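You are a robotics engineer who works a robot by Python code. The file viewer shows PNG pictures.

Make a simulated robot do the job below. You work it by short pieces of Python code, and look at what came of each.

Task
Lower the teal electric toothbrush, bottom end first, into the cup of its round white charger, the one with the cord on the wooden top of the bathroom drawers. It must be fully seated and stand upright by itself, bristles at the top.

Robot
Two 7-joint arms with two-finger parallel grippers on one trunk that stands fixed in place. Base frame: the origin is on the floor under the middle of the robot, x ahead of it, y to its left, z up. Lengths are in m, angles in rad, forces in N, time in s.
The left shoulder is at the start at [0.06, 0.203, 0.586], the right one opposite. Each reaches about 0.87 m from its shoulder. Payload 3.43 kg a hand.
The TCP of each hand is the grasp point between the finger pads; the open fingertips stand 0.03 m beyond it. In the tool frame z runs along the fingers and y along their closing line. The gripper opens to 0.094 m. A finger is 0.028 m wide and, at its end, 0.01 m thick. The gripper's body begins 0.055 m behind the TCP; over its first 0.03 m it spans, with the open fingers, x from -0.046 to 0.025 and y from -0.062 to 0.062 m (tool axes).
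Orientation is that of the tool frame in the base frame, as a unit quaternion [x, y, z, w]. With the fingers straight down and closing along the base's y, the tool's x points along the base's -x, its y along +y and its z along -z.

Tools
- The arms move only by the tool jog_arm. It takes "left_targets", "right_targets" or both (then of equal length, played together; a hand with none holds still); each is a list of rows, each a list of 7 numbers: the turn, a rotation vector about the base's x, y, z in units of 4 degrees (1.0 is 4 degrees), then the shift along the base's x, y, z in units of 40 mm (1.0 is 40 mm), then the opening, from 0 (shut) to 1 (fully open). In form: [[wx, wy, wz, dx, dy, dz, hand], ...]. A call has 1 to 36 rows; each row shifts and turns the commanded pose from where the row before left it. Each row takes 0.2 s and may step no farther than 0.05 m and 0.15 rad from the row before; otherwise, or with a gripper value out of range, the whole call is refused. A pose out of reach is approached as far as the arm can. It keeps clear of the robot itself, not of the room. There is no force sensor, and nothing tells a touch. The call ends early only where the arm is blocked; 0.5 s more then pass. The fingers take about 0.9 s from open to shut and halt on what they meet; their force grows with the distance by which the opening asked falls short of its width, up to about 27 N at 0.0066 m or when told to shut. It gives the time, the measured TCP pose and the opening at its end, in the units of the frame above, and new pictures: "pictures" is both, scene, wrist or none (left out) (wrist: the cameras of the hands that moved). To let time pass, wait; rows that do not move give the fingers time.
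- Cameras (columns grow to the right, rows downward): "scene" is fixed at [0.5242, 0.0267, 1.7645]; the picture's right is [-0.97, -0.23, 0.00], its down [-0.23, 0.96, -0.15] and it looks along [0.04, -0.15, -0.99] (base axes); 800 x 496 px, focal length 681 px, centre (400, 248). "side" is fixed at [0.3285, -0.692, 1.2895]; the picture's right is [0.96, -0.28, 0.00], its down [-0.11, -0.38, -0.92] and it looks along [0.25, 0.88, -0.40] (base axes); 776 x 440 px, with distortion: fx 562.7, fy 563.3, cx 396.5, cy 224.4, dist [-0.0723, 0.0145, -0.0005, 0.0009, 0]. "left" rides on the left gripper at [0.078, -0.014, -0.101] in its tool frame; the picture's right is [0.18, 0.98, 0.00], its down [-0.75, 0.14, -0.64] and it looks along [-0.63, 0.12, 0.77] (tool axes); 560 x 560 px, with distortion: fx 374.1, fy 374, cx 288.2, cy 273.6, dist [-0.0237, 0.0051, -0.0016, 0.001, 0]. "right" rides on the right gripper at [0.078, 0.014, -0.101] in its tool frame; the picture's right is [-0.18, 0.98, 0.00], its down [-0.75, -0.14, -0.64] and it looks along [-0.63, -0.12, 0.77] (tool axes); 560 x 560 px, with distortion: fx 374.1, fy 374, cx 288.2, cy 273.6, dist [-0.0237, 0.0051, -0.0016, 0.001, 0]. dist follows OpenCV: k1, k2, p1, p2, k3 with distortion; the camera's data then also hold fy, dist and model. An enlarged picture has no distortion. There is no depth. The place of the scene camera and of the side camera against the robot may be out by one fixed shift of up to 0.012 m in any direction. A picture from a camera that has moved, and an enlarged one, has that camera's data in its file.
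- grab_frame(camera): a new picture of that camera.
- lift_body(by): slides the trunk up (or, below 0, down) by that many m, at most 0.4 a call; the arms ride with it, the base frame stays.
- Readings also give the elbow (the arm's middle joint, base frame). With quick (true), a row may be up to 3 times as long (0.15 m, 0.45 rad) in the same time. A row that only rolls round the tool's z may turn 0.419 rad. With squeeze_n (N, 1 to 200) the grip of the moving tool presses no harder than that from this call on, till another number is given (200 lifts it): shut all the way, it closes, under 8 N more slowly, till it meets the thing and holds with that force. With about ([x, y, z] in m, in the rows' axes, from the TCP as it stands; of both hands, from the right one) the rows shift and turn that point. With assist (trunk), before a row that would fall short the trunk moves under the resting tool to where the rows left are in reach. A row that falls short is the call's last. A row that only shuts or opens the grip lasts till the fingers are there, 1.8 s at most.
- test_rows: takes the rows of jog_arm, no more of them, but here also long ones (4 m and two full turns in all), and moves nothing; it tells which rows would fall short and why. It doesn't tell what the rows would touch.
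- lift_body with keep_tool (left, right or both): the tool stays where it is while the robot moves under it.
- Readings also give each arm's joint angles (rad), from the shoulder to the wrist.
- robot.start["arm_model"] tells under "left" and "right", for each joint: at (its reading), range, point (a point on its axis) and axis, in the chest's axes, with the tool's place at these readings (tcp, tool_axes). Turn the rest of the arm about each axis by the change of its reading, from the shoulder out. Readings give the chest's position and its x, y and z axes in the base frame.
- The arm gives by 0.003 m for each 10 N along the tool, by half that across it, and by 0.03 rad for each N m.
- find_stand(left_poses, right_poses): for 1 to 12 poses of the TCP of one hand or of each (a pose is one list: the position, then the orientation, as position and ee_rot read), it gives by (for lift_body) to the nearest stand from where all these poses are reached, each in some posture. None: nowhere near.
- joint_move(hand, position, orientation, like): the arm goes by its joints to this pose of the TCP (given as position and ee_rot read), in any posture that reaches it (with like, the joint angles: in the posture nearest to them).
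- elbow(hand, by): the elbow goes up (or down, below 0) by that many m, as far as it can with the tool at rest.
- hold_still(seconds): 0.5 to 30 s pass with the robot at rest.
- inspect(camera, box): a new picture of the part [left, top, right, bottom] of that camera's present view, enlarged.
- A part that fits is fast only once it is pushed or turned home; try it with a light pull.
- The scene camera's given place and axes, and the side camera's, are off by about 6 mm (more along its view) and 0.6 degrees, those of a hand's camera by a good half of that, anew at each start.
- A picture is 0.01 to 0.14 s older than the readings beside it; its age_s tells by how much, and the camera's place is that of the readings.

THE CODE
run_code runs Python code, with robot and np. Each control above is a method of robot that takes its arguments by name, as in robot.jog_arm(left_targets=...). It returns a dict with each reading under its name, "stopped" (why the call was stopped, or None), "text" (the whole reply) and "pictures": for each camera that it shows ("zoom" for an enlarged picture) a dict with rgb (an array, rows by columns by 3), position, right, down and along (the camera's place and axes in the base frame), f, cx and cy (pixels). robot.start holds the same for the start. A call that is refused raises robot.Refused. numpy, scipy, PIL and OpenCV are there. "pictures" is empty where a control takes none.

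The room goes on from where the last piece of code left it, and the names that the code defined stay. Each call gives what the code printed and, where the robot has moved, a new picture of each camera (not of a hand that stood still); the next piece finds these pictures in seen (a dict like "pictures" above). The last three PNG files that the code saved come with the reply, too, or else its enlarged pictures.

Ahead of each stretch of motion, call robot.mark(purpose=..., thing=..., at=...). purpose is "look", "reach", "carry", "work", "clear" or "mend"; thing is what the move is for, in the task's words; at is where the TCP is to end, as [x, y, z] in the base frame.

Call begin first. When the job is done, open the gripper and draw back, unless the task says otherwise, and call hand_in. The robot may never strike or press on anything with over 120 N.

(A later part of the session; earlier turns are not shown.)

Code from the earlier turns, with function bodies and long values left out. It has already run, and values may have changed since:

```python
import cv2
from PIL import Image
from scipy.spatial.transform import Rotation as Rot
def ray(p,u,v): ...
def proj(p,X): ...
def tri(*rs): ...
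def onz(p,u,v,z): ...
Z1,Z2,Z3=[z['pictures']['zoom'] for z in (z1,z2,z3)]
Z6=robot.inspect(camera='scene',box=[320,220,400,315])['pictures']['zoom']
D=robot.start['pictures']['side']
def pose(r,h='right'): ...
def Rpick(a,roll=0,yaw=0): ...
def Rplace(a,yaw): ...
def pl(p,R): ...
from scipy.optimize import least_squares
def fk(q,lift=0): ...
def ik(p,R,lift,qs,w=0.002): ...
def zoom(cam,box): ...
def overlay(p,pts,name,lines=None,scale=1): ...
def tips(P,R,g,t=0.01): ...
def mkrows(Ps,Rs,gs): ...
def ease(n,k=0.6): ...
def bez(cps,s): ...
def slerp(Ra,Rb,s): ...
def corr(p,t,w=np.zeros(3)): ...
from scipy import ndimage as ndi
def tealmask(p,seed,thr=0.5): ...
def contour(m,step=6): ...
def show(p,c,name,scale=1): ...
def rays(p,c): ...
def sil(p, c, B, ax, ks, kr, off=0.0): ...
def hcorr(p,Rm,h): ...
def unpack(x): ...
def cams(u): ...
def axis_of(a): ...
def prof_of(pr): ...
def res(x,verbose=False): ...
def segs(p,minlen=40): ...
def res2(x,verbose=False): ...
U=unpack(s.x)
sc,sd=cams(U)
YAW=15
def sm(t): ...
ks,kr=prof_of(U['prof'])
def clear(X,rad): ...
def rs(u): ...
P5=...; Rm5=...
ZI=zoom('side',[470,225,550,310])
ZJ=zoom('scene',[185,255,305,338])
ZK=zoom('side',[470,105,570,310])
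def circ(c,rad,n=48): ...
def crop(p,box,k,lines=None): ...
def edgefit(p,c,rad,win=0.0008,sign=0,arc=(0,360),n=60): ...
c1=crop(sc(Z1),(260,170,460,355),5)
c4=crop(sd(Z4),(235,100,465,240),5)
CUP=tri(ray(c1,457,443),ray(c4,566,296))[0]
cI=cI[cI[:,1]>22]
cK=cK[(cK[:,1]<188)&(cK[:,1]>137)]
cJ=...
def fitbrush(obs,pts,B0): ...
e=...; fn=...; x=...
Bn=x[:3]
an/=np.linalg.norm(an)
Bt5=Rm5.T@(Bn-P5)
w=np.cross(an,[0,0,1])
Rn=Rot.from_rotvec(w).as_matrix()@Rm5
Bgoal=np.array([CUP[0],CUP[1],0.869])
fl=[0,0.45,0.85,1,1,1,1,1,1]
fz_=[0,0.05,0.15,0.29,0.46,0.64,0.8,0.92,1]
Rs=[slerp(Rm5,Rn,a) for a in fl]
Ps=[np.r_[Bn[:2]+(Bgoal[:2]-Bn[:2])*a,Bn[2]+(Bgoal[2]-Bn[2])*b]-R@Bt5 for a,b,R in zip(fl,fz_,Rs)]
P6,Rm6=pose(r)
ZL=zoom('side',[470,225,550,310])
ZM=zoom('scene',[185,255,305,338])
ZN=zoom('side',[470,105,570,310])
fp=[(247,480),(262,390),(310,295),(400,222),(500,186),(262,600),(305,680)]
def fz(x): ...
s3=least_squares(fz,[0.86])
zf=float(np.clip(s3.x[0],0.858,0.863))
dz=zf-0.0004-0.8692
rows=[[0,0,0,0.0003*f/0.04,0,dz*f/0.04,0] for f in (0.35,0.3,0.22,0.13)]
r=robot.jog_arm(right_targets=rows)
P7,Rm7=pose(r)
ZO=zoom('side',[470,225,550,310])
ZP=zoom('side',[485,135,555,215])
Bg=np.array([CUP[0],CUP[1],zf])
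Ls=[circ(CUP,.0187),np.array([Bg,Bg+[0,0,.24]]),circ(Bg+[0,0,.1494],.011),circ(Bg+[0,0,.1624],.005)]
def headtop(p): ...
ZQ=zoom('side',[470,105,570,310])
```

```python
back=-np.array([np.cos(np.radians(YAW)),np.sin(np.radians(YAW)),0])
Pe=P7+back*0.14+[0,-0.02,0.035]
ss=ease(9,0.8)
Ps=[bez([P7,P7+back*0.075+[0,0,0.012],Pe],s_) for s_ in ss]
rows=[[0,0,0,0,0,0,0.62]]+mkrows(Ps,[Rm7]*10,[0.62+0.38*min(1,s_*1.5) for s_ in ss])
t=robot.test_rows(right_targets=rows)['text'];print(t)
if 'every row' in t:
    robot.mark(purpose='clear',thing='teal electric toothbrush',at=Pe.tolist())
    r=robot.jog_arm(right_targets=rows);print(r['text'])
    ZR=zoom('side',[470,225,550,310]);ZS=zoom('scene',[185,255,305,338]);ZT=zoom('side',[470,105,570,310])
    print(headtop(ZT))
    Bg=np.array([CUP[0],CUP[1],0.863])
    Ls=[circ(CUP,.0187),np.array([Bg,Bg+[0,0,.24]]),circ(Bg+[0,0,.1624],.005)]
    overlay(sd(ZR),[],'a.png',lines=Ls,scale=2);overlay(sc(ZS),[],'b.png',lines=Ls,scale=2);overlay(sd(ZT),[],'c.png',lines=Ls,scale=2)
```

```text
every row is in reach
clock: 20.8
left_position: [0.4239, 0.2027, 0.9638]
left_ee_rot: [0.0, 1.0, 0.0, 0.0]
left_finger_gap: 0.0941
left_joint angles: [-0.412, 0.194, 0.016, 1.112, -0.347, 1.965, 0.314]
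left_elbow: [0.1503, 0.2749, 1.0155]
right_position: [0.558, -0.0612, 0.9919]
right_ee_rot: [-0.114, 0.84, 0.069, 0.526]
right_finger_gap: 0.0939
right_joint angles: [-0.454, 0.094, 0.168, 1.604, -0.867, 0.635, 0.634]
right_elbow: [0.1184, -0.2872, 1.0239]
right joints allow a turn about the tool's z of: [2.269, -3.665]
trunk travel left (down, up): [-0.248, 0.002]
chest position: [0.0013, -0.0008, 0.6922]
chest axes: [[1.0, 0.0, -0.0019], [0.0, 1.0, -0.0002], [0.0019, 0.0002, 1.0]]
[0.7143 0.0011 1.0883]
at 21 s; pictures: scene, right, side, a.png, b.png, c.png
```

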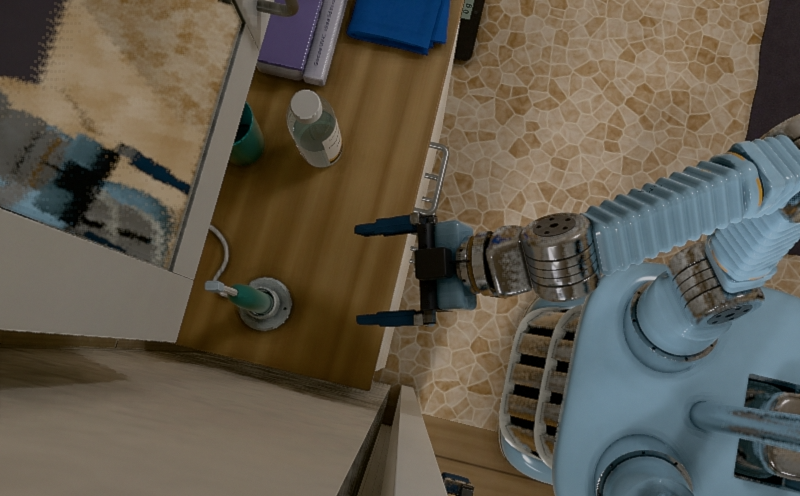

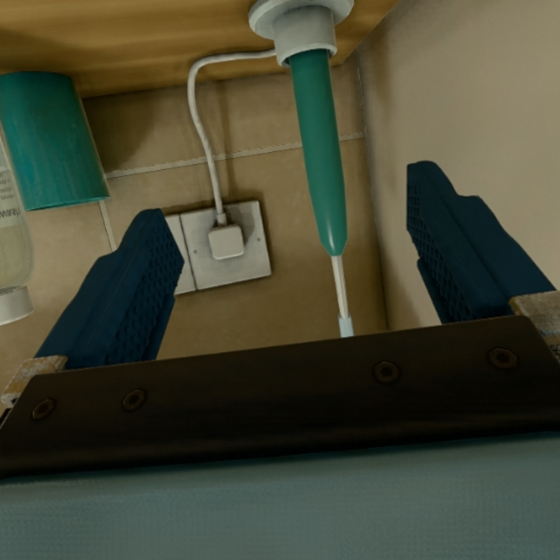

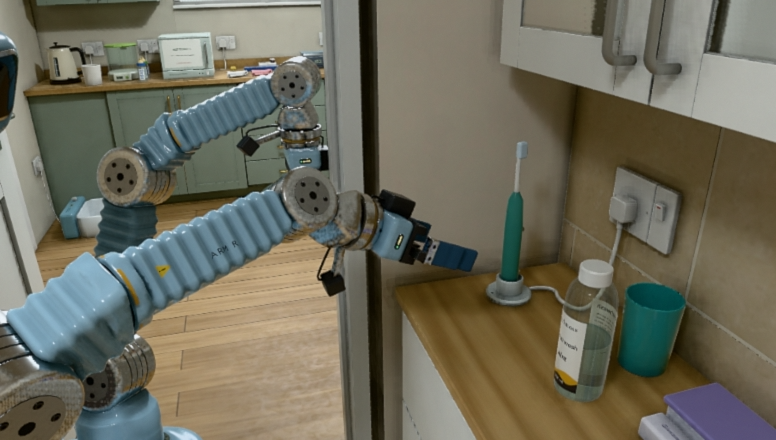

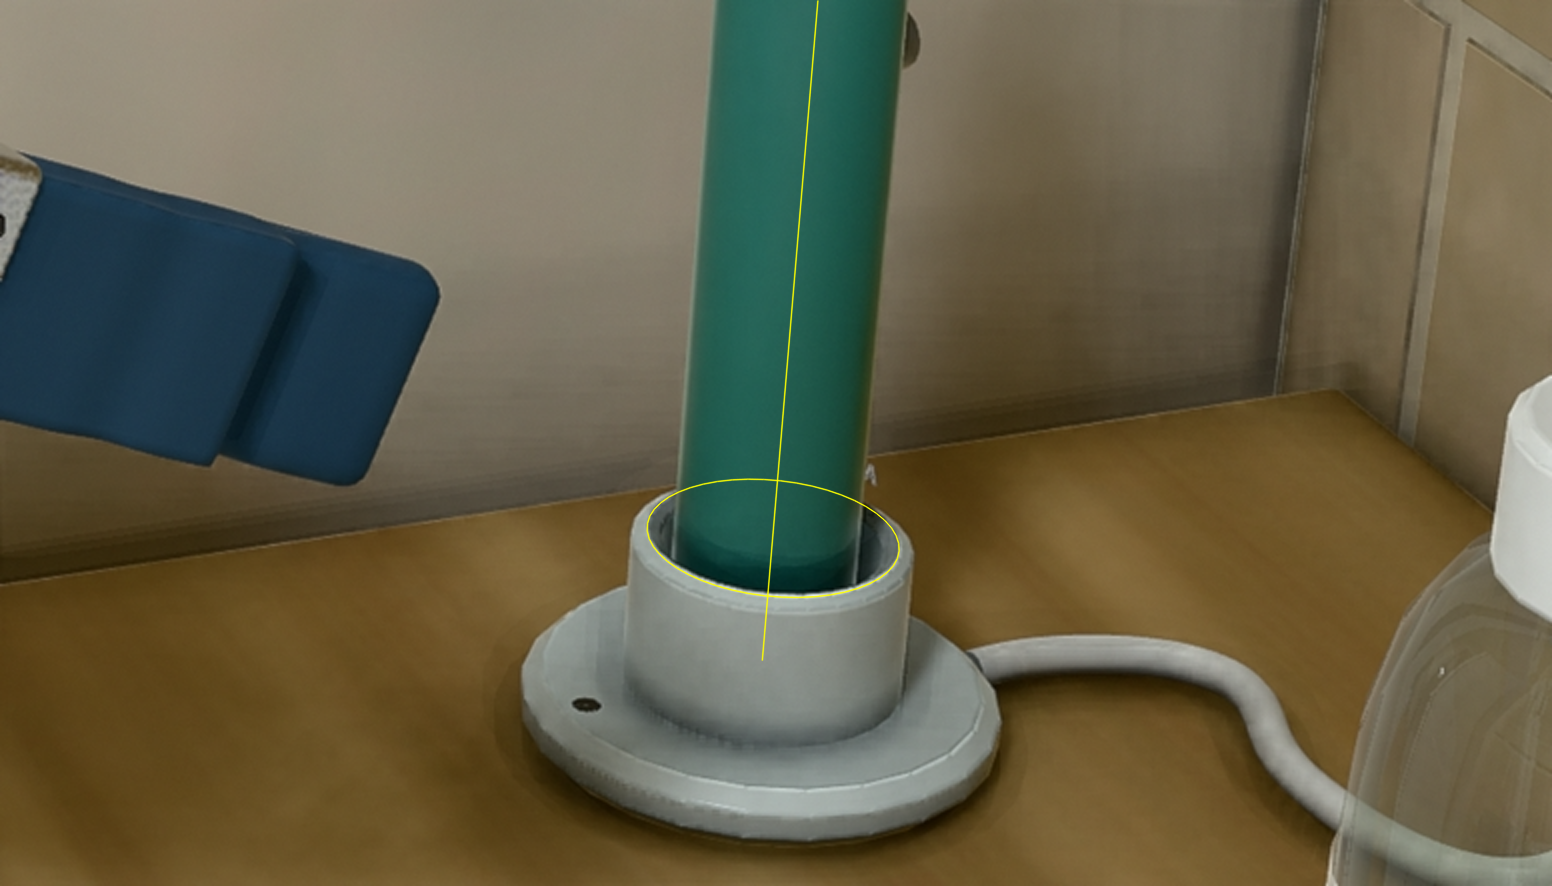

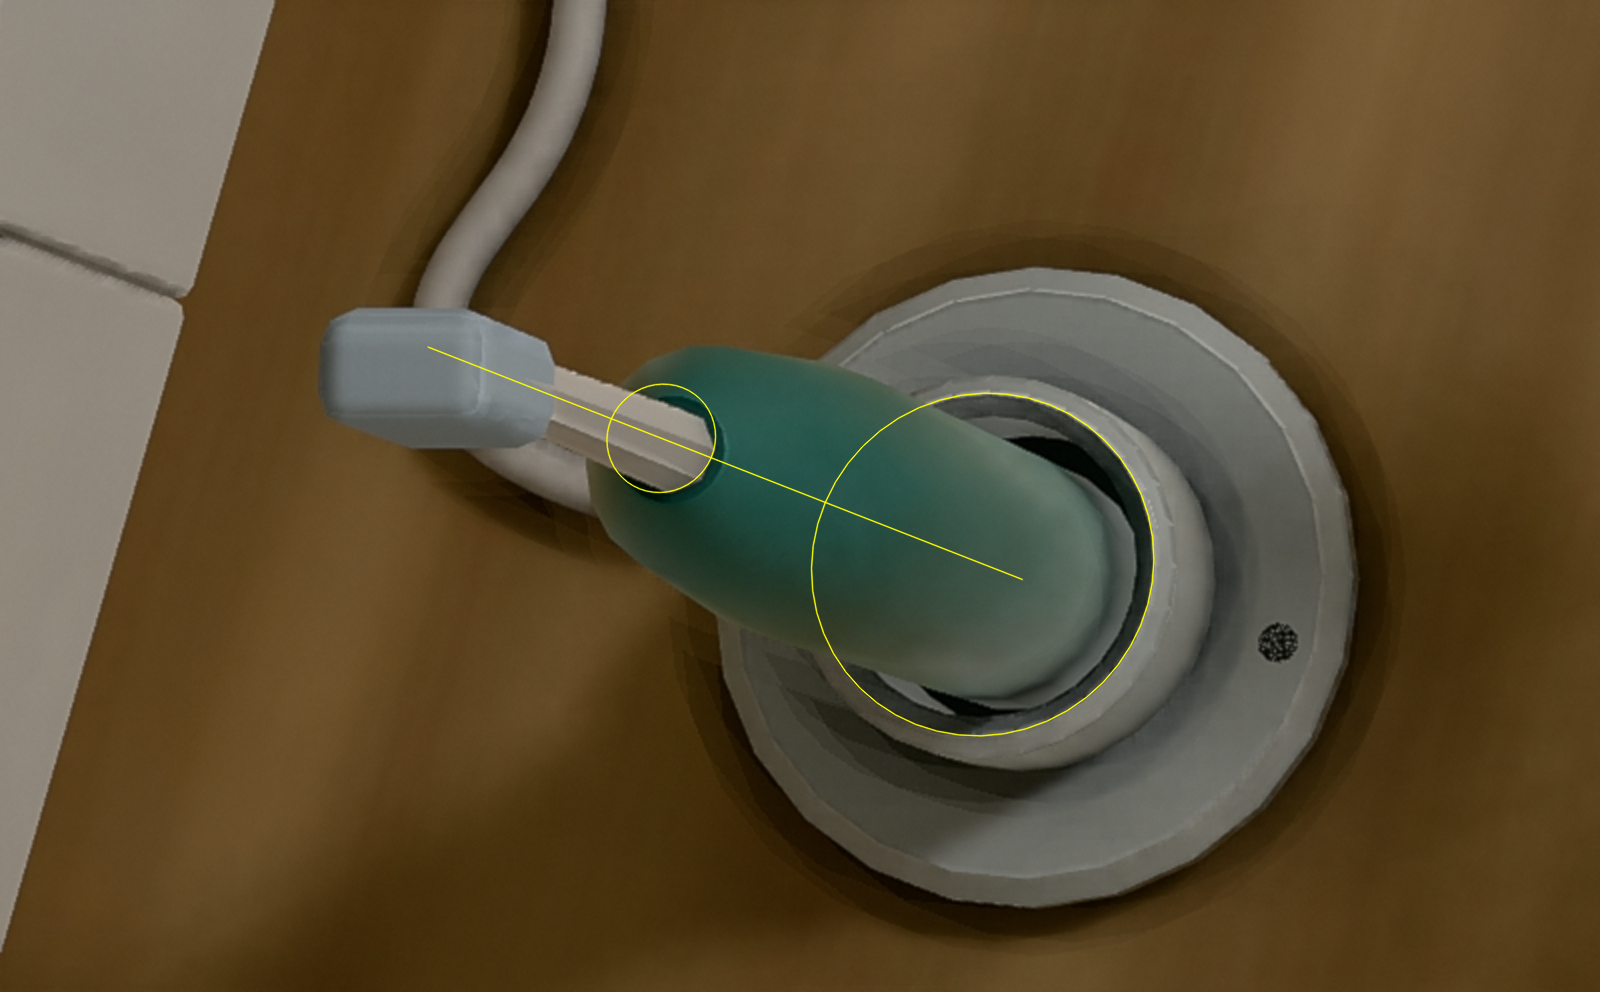

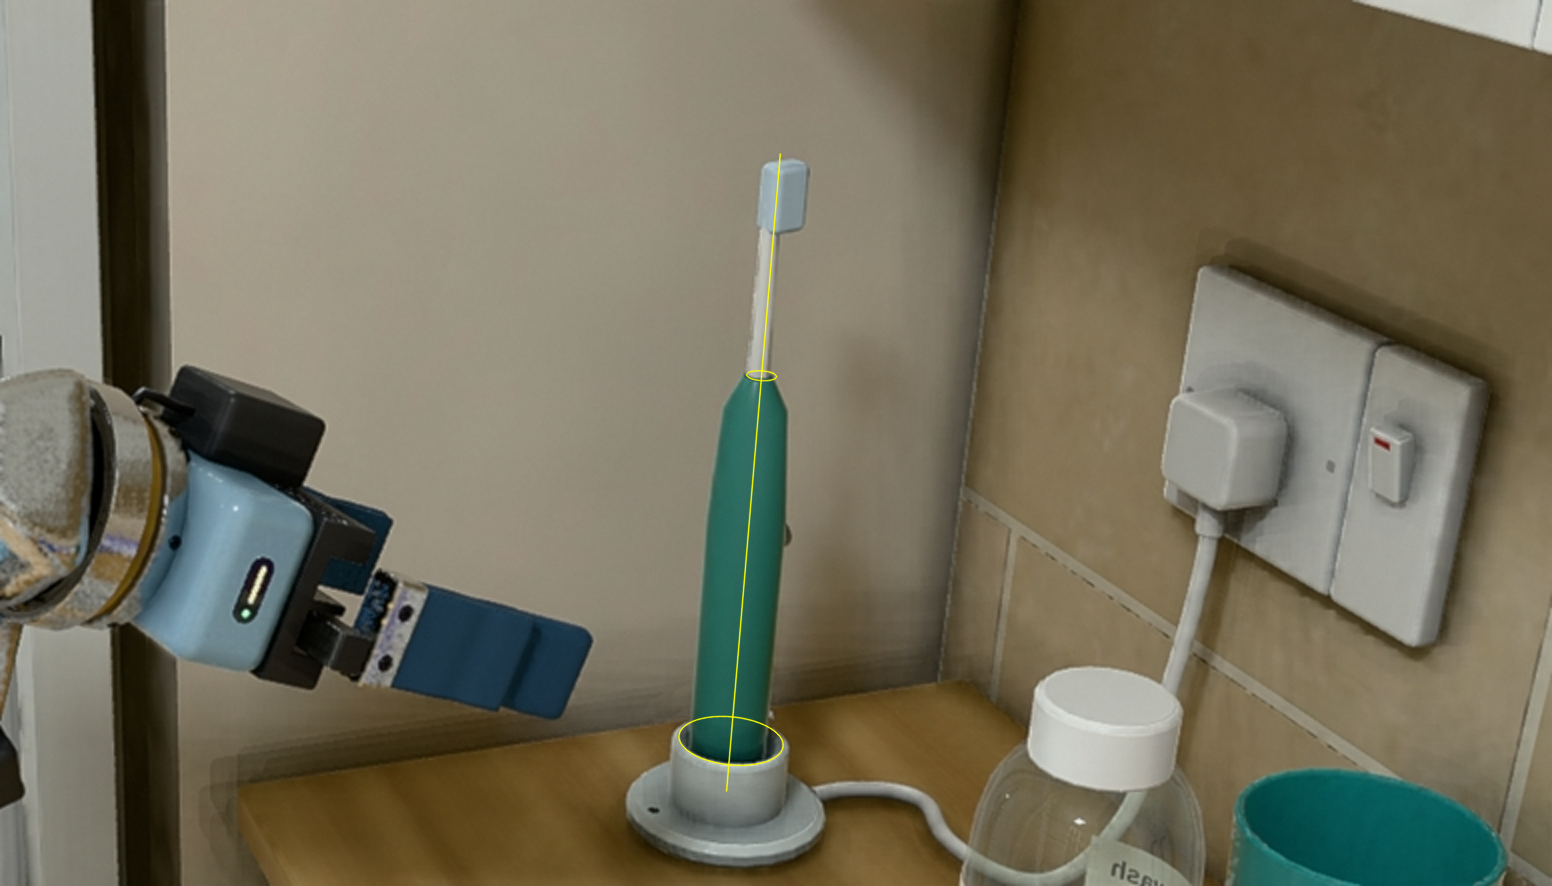

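```python
ims=[]
for i in range(6):
    rr=robot.hold_still(seconds=0.5)
    z=zoom('side',[470,225,550,310])
    print(rr['clock'],z['rgb'][349:355,289:297].mean((0,1)).round())
    ims.append(z['rgb'][200:440,240:520])
Image.fromarray(np.hstack(ims)).save('a.png')
print(headtop(zoom('side',[470,105,570,310])))
```

```text
21.3 [38. 35. 25.]
21.8 [38. 36. 25.]
22.3 [37. 36. 25.]
22.9 [37. 36. 25.]
23.4 [37. 36. 25.]
23.9 [38. 36. 25.]
[0.7143 0.0011 1.0883]
at 24 s; pictures: scene, side, a.png
```

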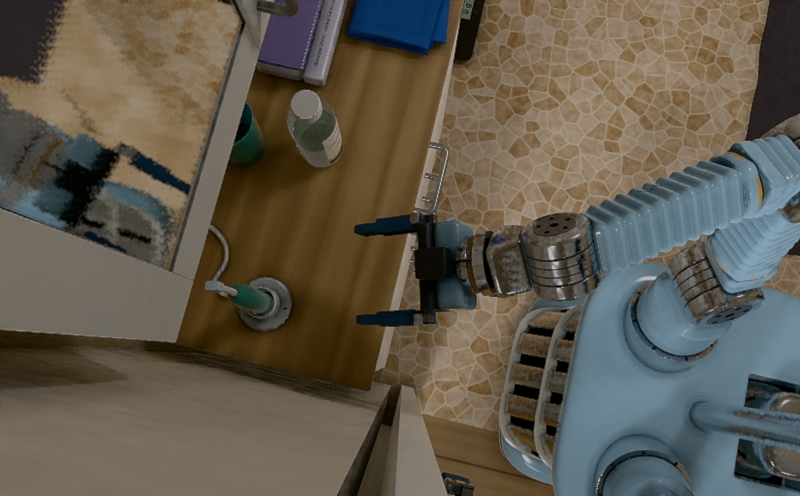

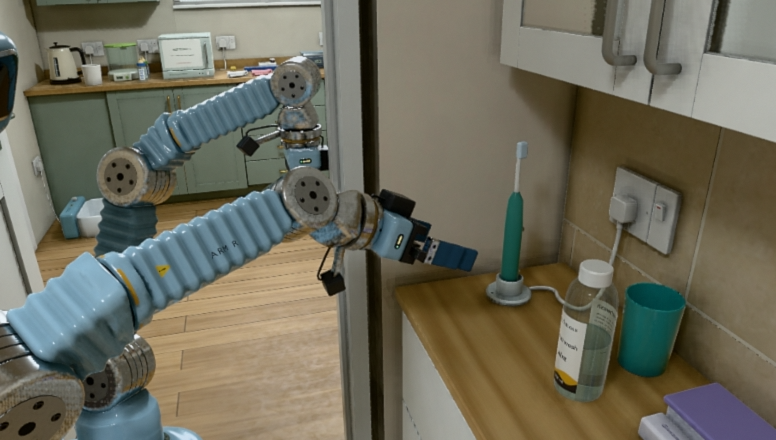

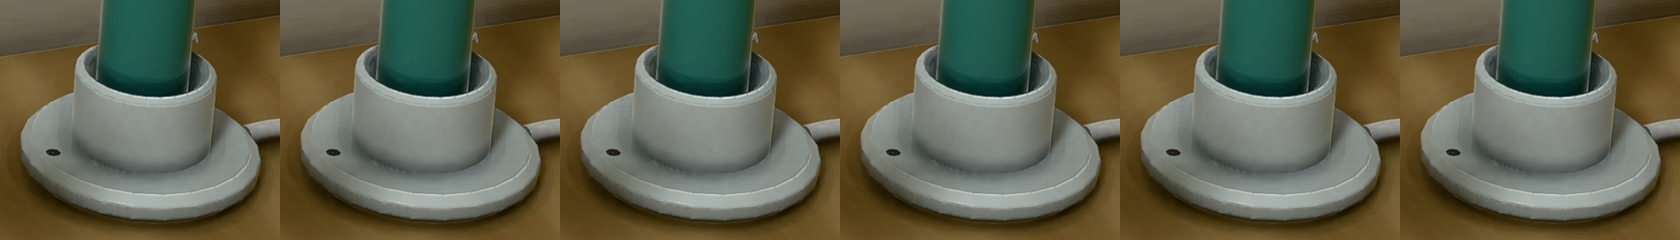

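```python
for dt in (0.6,0.7,0.85,0.55,0.75,0.95,0.65,1.1):
    rr=robot.hold_still(seconds=dt)
    z=zoom('side',[470,225,550,310])
    print(rr['clock'],z['age_s'],z['rgb'][349:355,289:297].mean((0,1)).round())
ZU=zoom('side',[470,105,570,310]);ZV=zoom('side',[470,225,550,310]);ZW=zoom('scene',[185,255,305,338]);ZX=zoom('side',[485,135,555,215])
cV=contour(tealmask(ZV,(390,120)),5);cV=cV[(cV[:,1]<235)&(cV[:,1]>45)]
cX=contour(tealmask(ZX,(360,400)),3);cX=cX[cX[:,1]>322]
cW=np.array([(700,346),(740,348),(820,360),(880,382),(960,418),(1040,453),(588,480),(607,535),(680,590),(760,633),(860,667)])/2-.5
x,e,fn=fitbrush([(sd(ZV),cV,.0004,.0006),(sd(ZX),cX,.0004,.0006),(sc(ZW),cW,0,.0003)],[(sc(ZW),.1624,(672/2,449/2),.0003)],np.array([CUP[0],CUP[1],.863]))
print(x,e,x[:3]-CUP,'tilt deg',np.degrees(np.hypot(x[3],x[4])))
a=[crop(p,(270,335,320,370),8)['rgb'] for p in (ZI,ZL,ZO,ZV)]
Image.fromarray(np.hstack(a)).save('a.png')
Image.fromarray(zoom('right',[230,0,380,110])['rgb']).save('b.png')
```

```text
24.5 0.079 [38. 35. 25.]
25.2 0.045 [38. 35. 25.]
26.0 0.045 [37. 35. 25.]
26.6 0.045 [37. 36. 25.]
27.4 0.044 [38. 35. 25.]
28.3 0.077 [37. 36. 25.]
29.0 0.044 [37. 36. 25.]
30.1 0.077 [37. 36. 25.]
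[0.7111 0.0016 0.8631 0.0004 0.0016 0.0001] [0.0002 0.0003 0.0003 0.002  0.0028 0.0001] [-0.0009  0.0005 -0.0211] tilt deg 0.09675530262778895
at 30 s; pictures: scene, side, a.png, b.png
```

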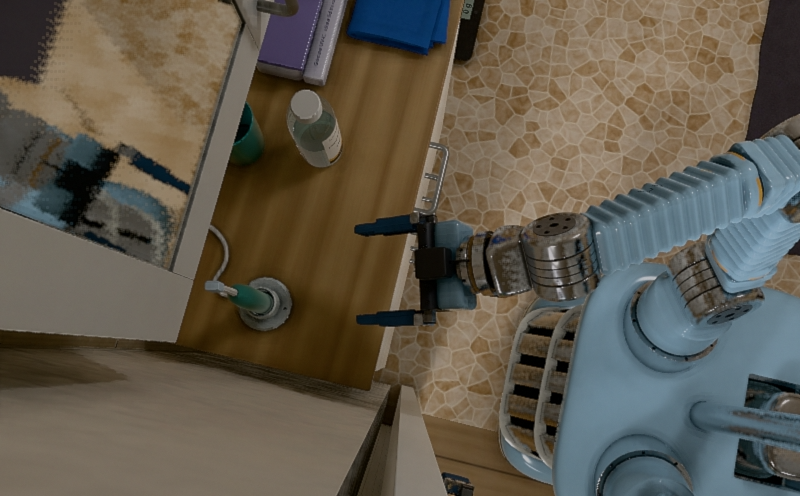

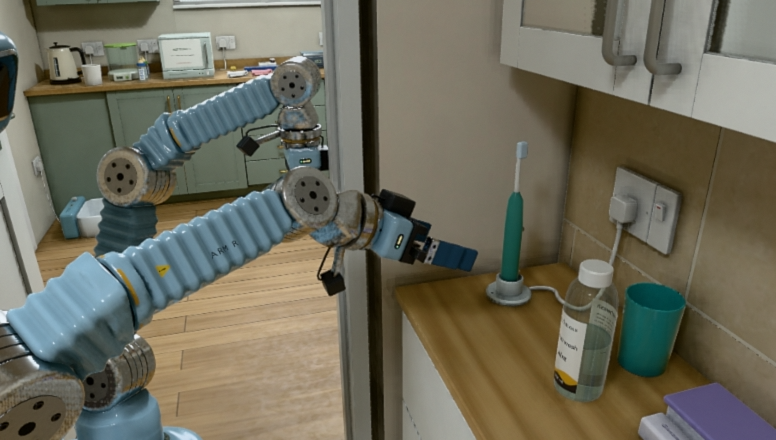

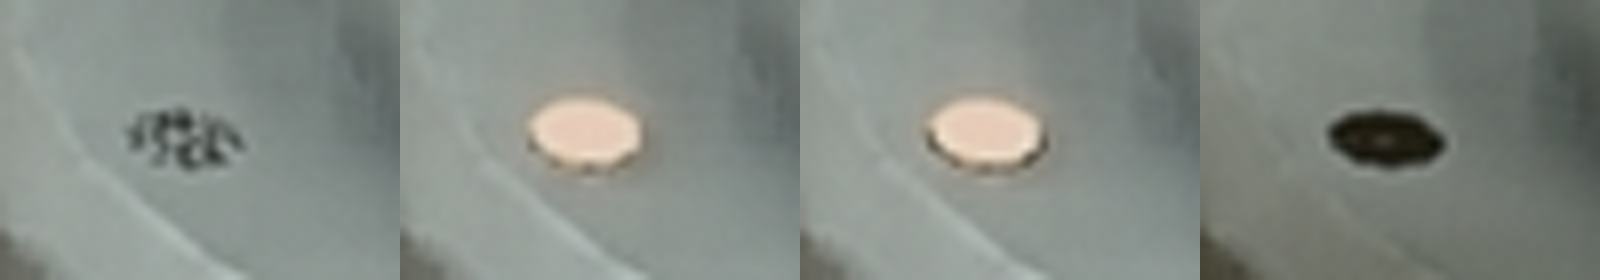

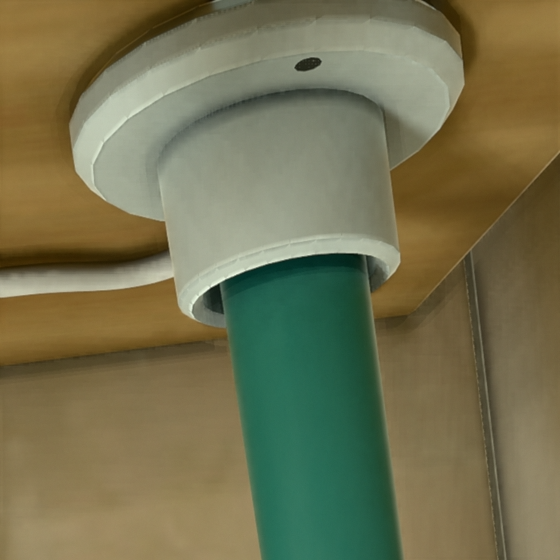

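```python
c=dict(c1);g=c1['rgb'].astype(float).mean(2);g=np.clip(g/120,0,1)**0.7*255
c['rgb']=np.repeat(g[...,None],3,2).astype(np.uint8)
Image.fromarray(c['rgb']).save('a.png')
G=cv2.GaussianBlur(Z1['rgb'].astype(np.float32).mean(2),(0,0),0.7);p=sc(Z1)
def prof(t,z):
    rs_=np.linspace(0.012,0.019,71)
    uv=proj(p,np.array([CUP[0],CUP[1],z])+rs_[:,None]*np.array([np.cos(t),np.sin(t),0]))-0.5
    return rs_,ndi.map_coordinates(G,[uv[:,1],uv[:,0]],order=1)
for z in (0.8602,0.8631):
    out=[]
    for t in np.radians(np.arange(-90,80,15)):
        rs_,v=prof(t,z);m=rs_<0.0178;out.append(rs_[m][np.argmax(np.gradient(np.log(v+5))[m])]*1000)
    print(z,np.round(out,1))
out=[]
for t in np.radians(np.arange(110,250,15)):
    rs_,v=prof(t,CUP[2]-0.0024);out.append(rs_[np.argmax(np.gradient(v))]*1000)
print('bore at rim',np.round(out,1))
overlay(c,[],'b.png',lines=[circ([CUP[0],CUP[1],0.8631],.0163)])
```

```text
0.8602 [16.1 16.2 16.3 16.1 16.3 16.3 16.5 16.5 16.5 16.5 16.5 16.6]
0.8631 [16.1 15.9 15.7 15.7 15.6 15.6 15.7 15.9 15.9 16.1 16.2 16.6]
bore at rim [16.5 16.3 16.5 16.4 16.2 16.2 16.3 16.1 16.2 16.2]
at 30 s; pictures: a.png, b.png
```

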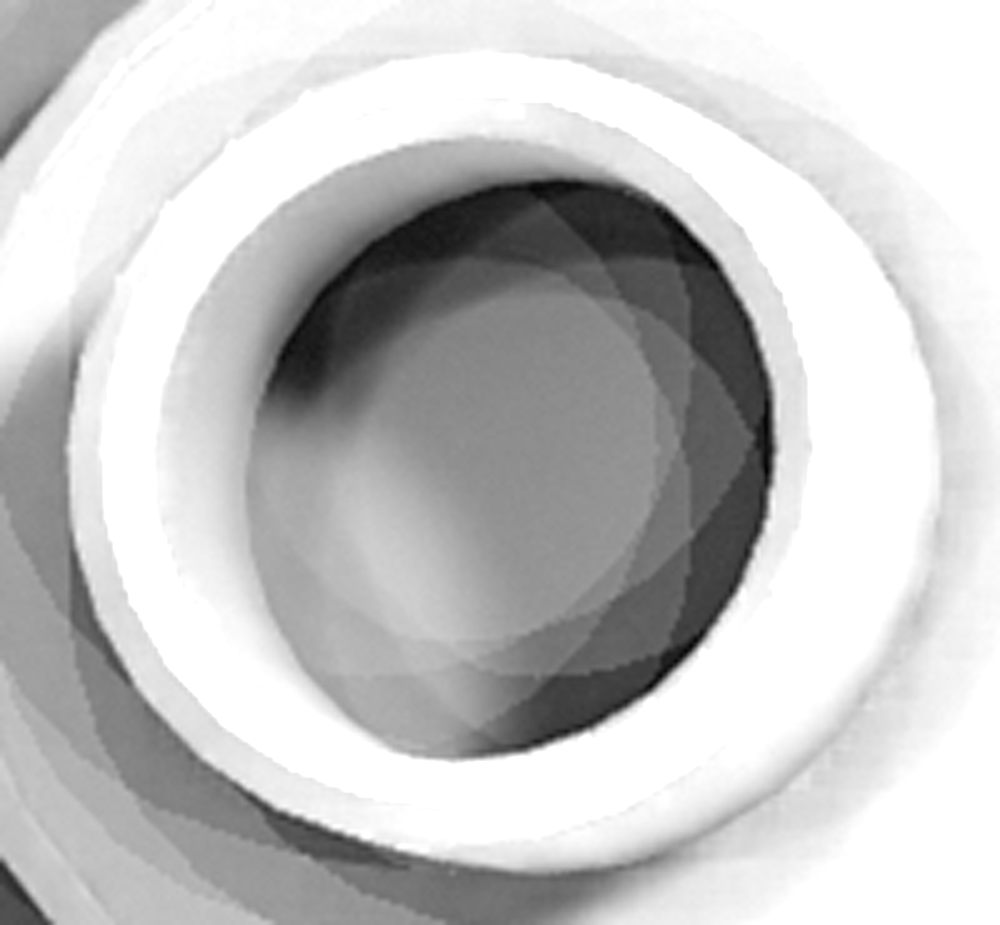

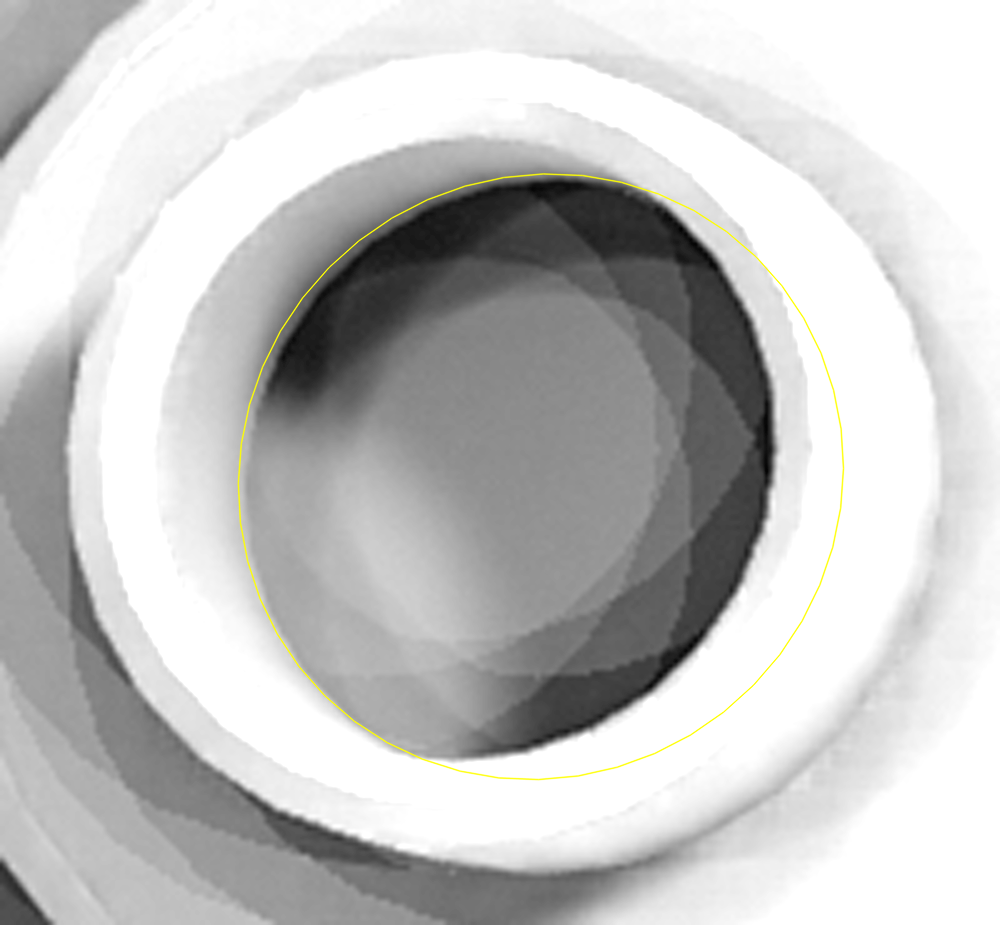

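```python
def enh(p,box,k,top):
    im=crop(p,box,k)['rgb'].astype(float);return (np.clip(im/top,0,1)**0.7*255).astype(np.uint8)
Image.fromarray(np.hstack([enh(Z6,(270,370,430,480),5,110),enh(ZI,(310,170,470,280),5,150)])).save('a.png')
out=[]
for i in range(24):
    rr=robot.hold_still(seconds=0.8)
    im=robot.grab_frame(camera='side')['pictures']['side']['rgb']
    uv=proj(sd(D),U['H2'])[0].astype(int)
    out.append((rr['clock'],int(im[uv[1]-1:uv[1]+2,uv[0]-1:uv[0]+2,0].max()),int(im[uv[1]-1:uv[1]+2,uv[0]-1:uv[0]+2,0].min())))
print(out)
print(headtop(zoom('side',[470,105,570,310])))
```

```text
[(30.9, 99, 55), (31.7, 102, 54), (32.5, 101, 56), (33.3, 101, 54), (34.1, 101, 61), (34.9, 100, 55), (35.7, 101, 56), (36.5, 101, 55), (37.3, 100, 55), (38.1, 101, 60), (38.9, 101, 56), (39.7, 101, 59), (40.5, 100, 53), (41.3, 100, 55), (42.1, 101, 54), (42.9, 101, 55), (43.7, 102, 56), (44.5, 101, 58), (45.3, 101, 56), (46.1, 101, 55), (46.9, 100, 54), (47.7, 100, 54), (48.5, 102, 55), (49.3, 101, 59)]
[0.7143 0.0011 1.0883]
at 49 s; pictures: scene, side, a.png
```

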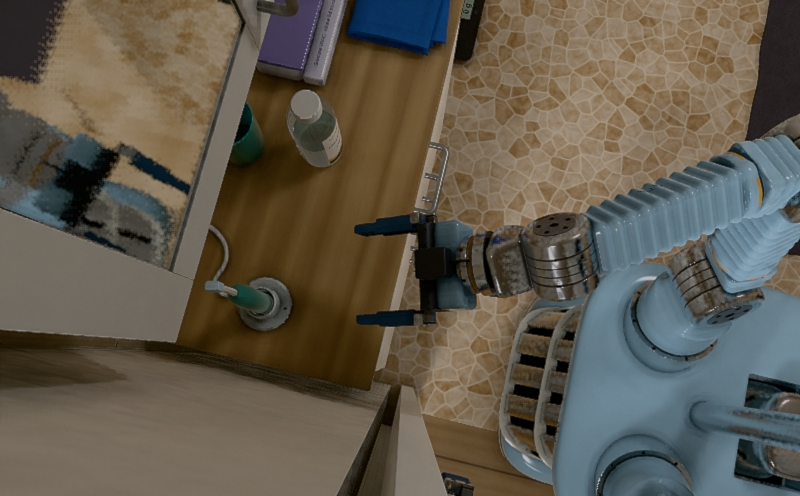

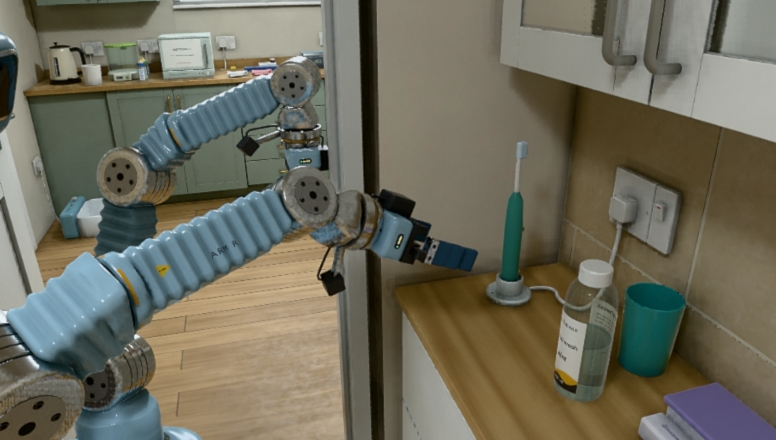

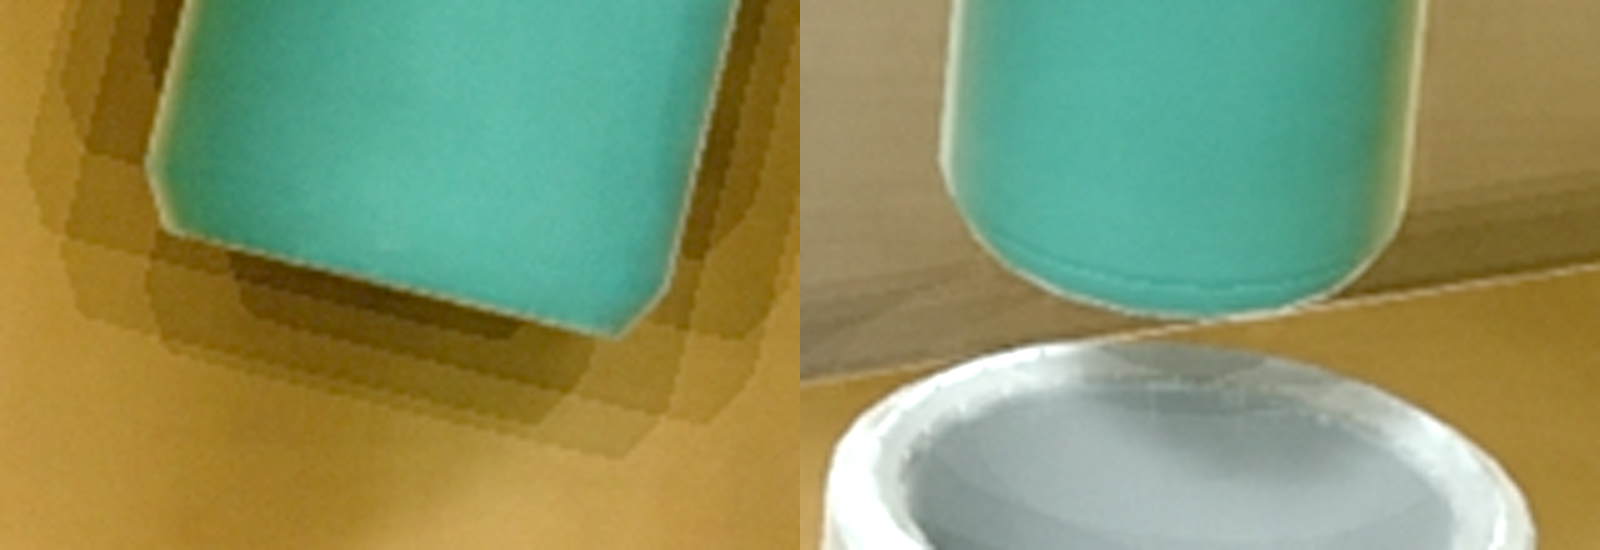

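Request:
hand_in()

```text
Handed in.
```

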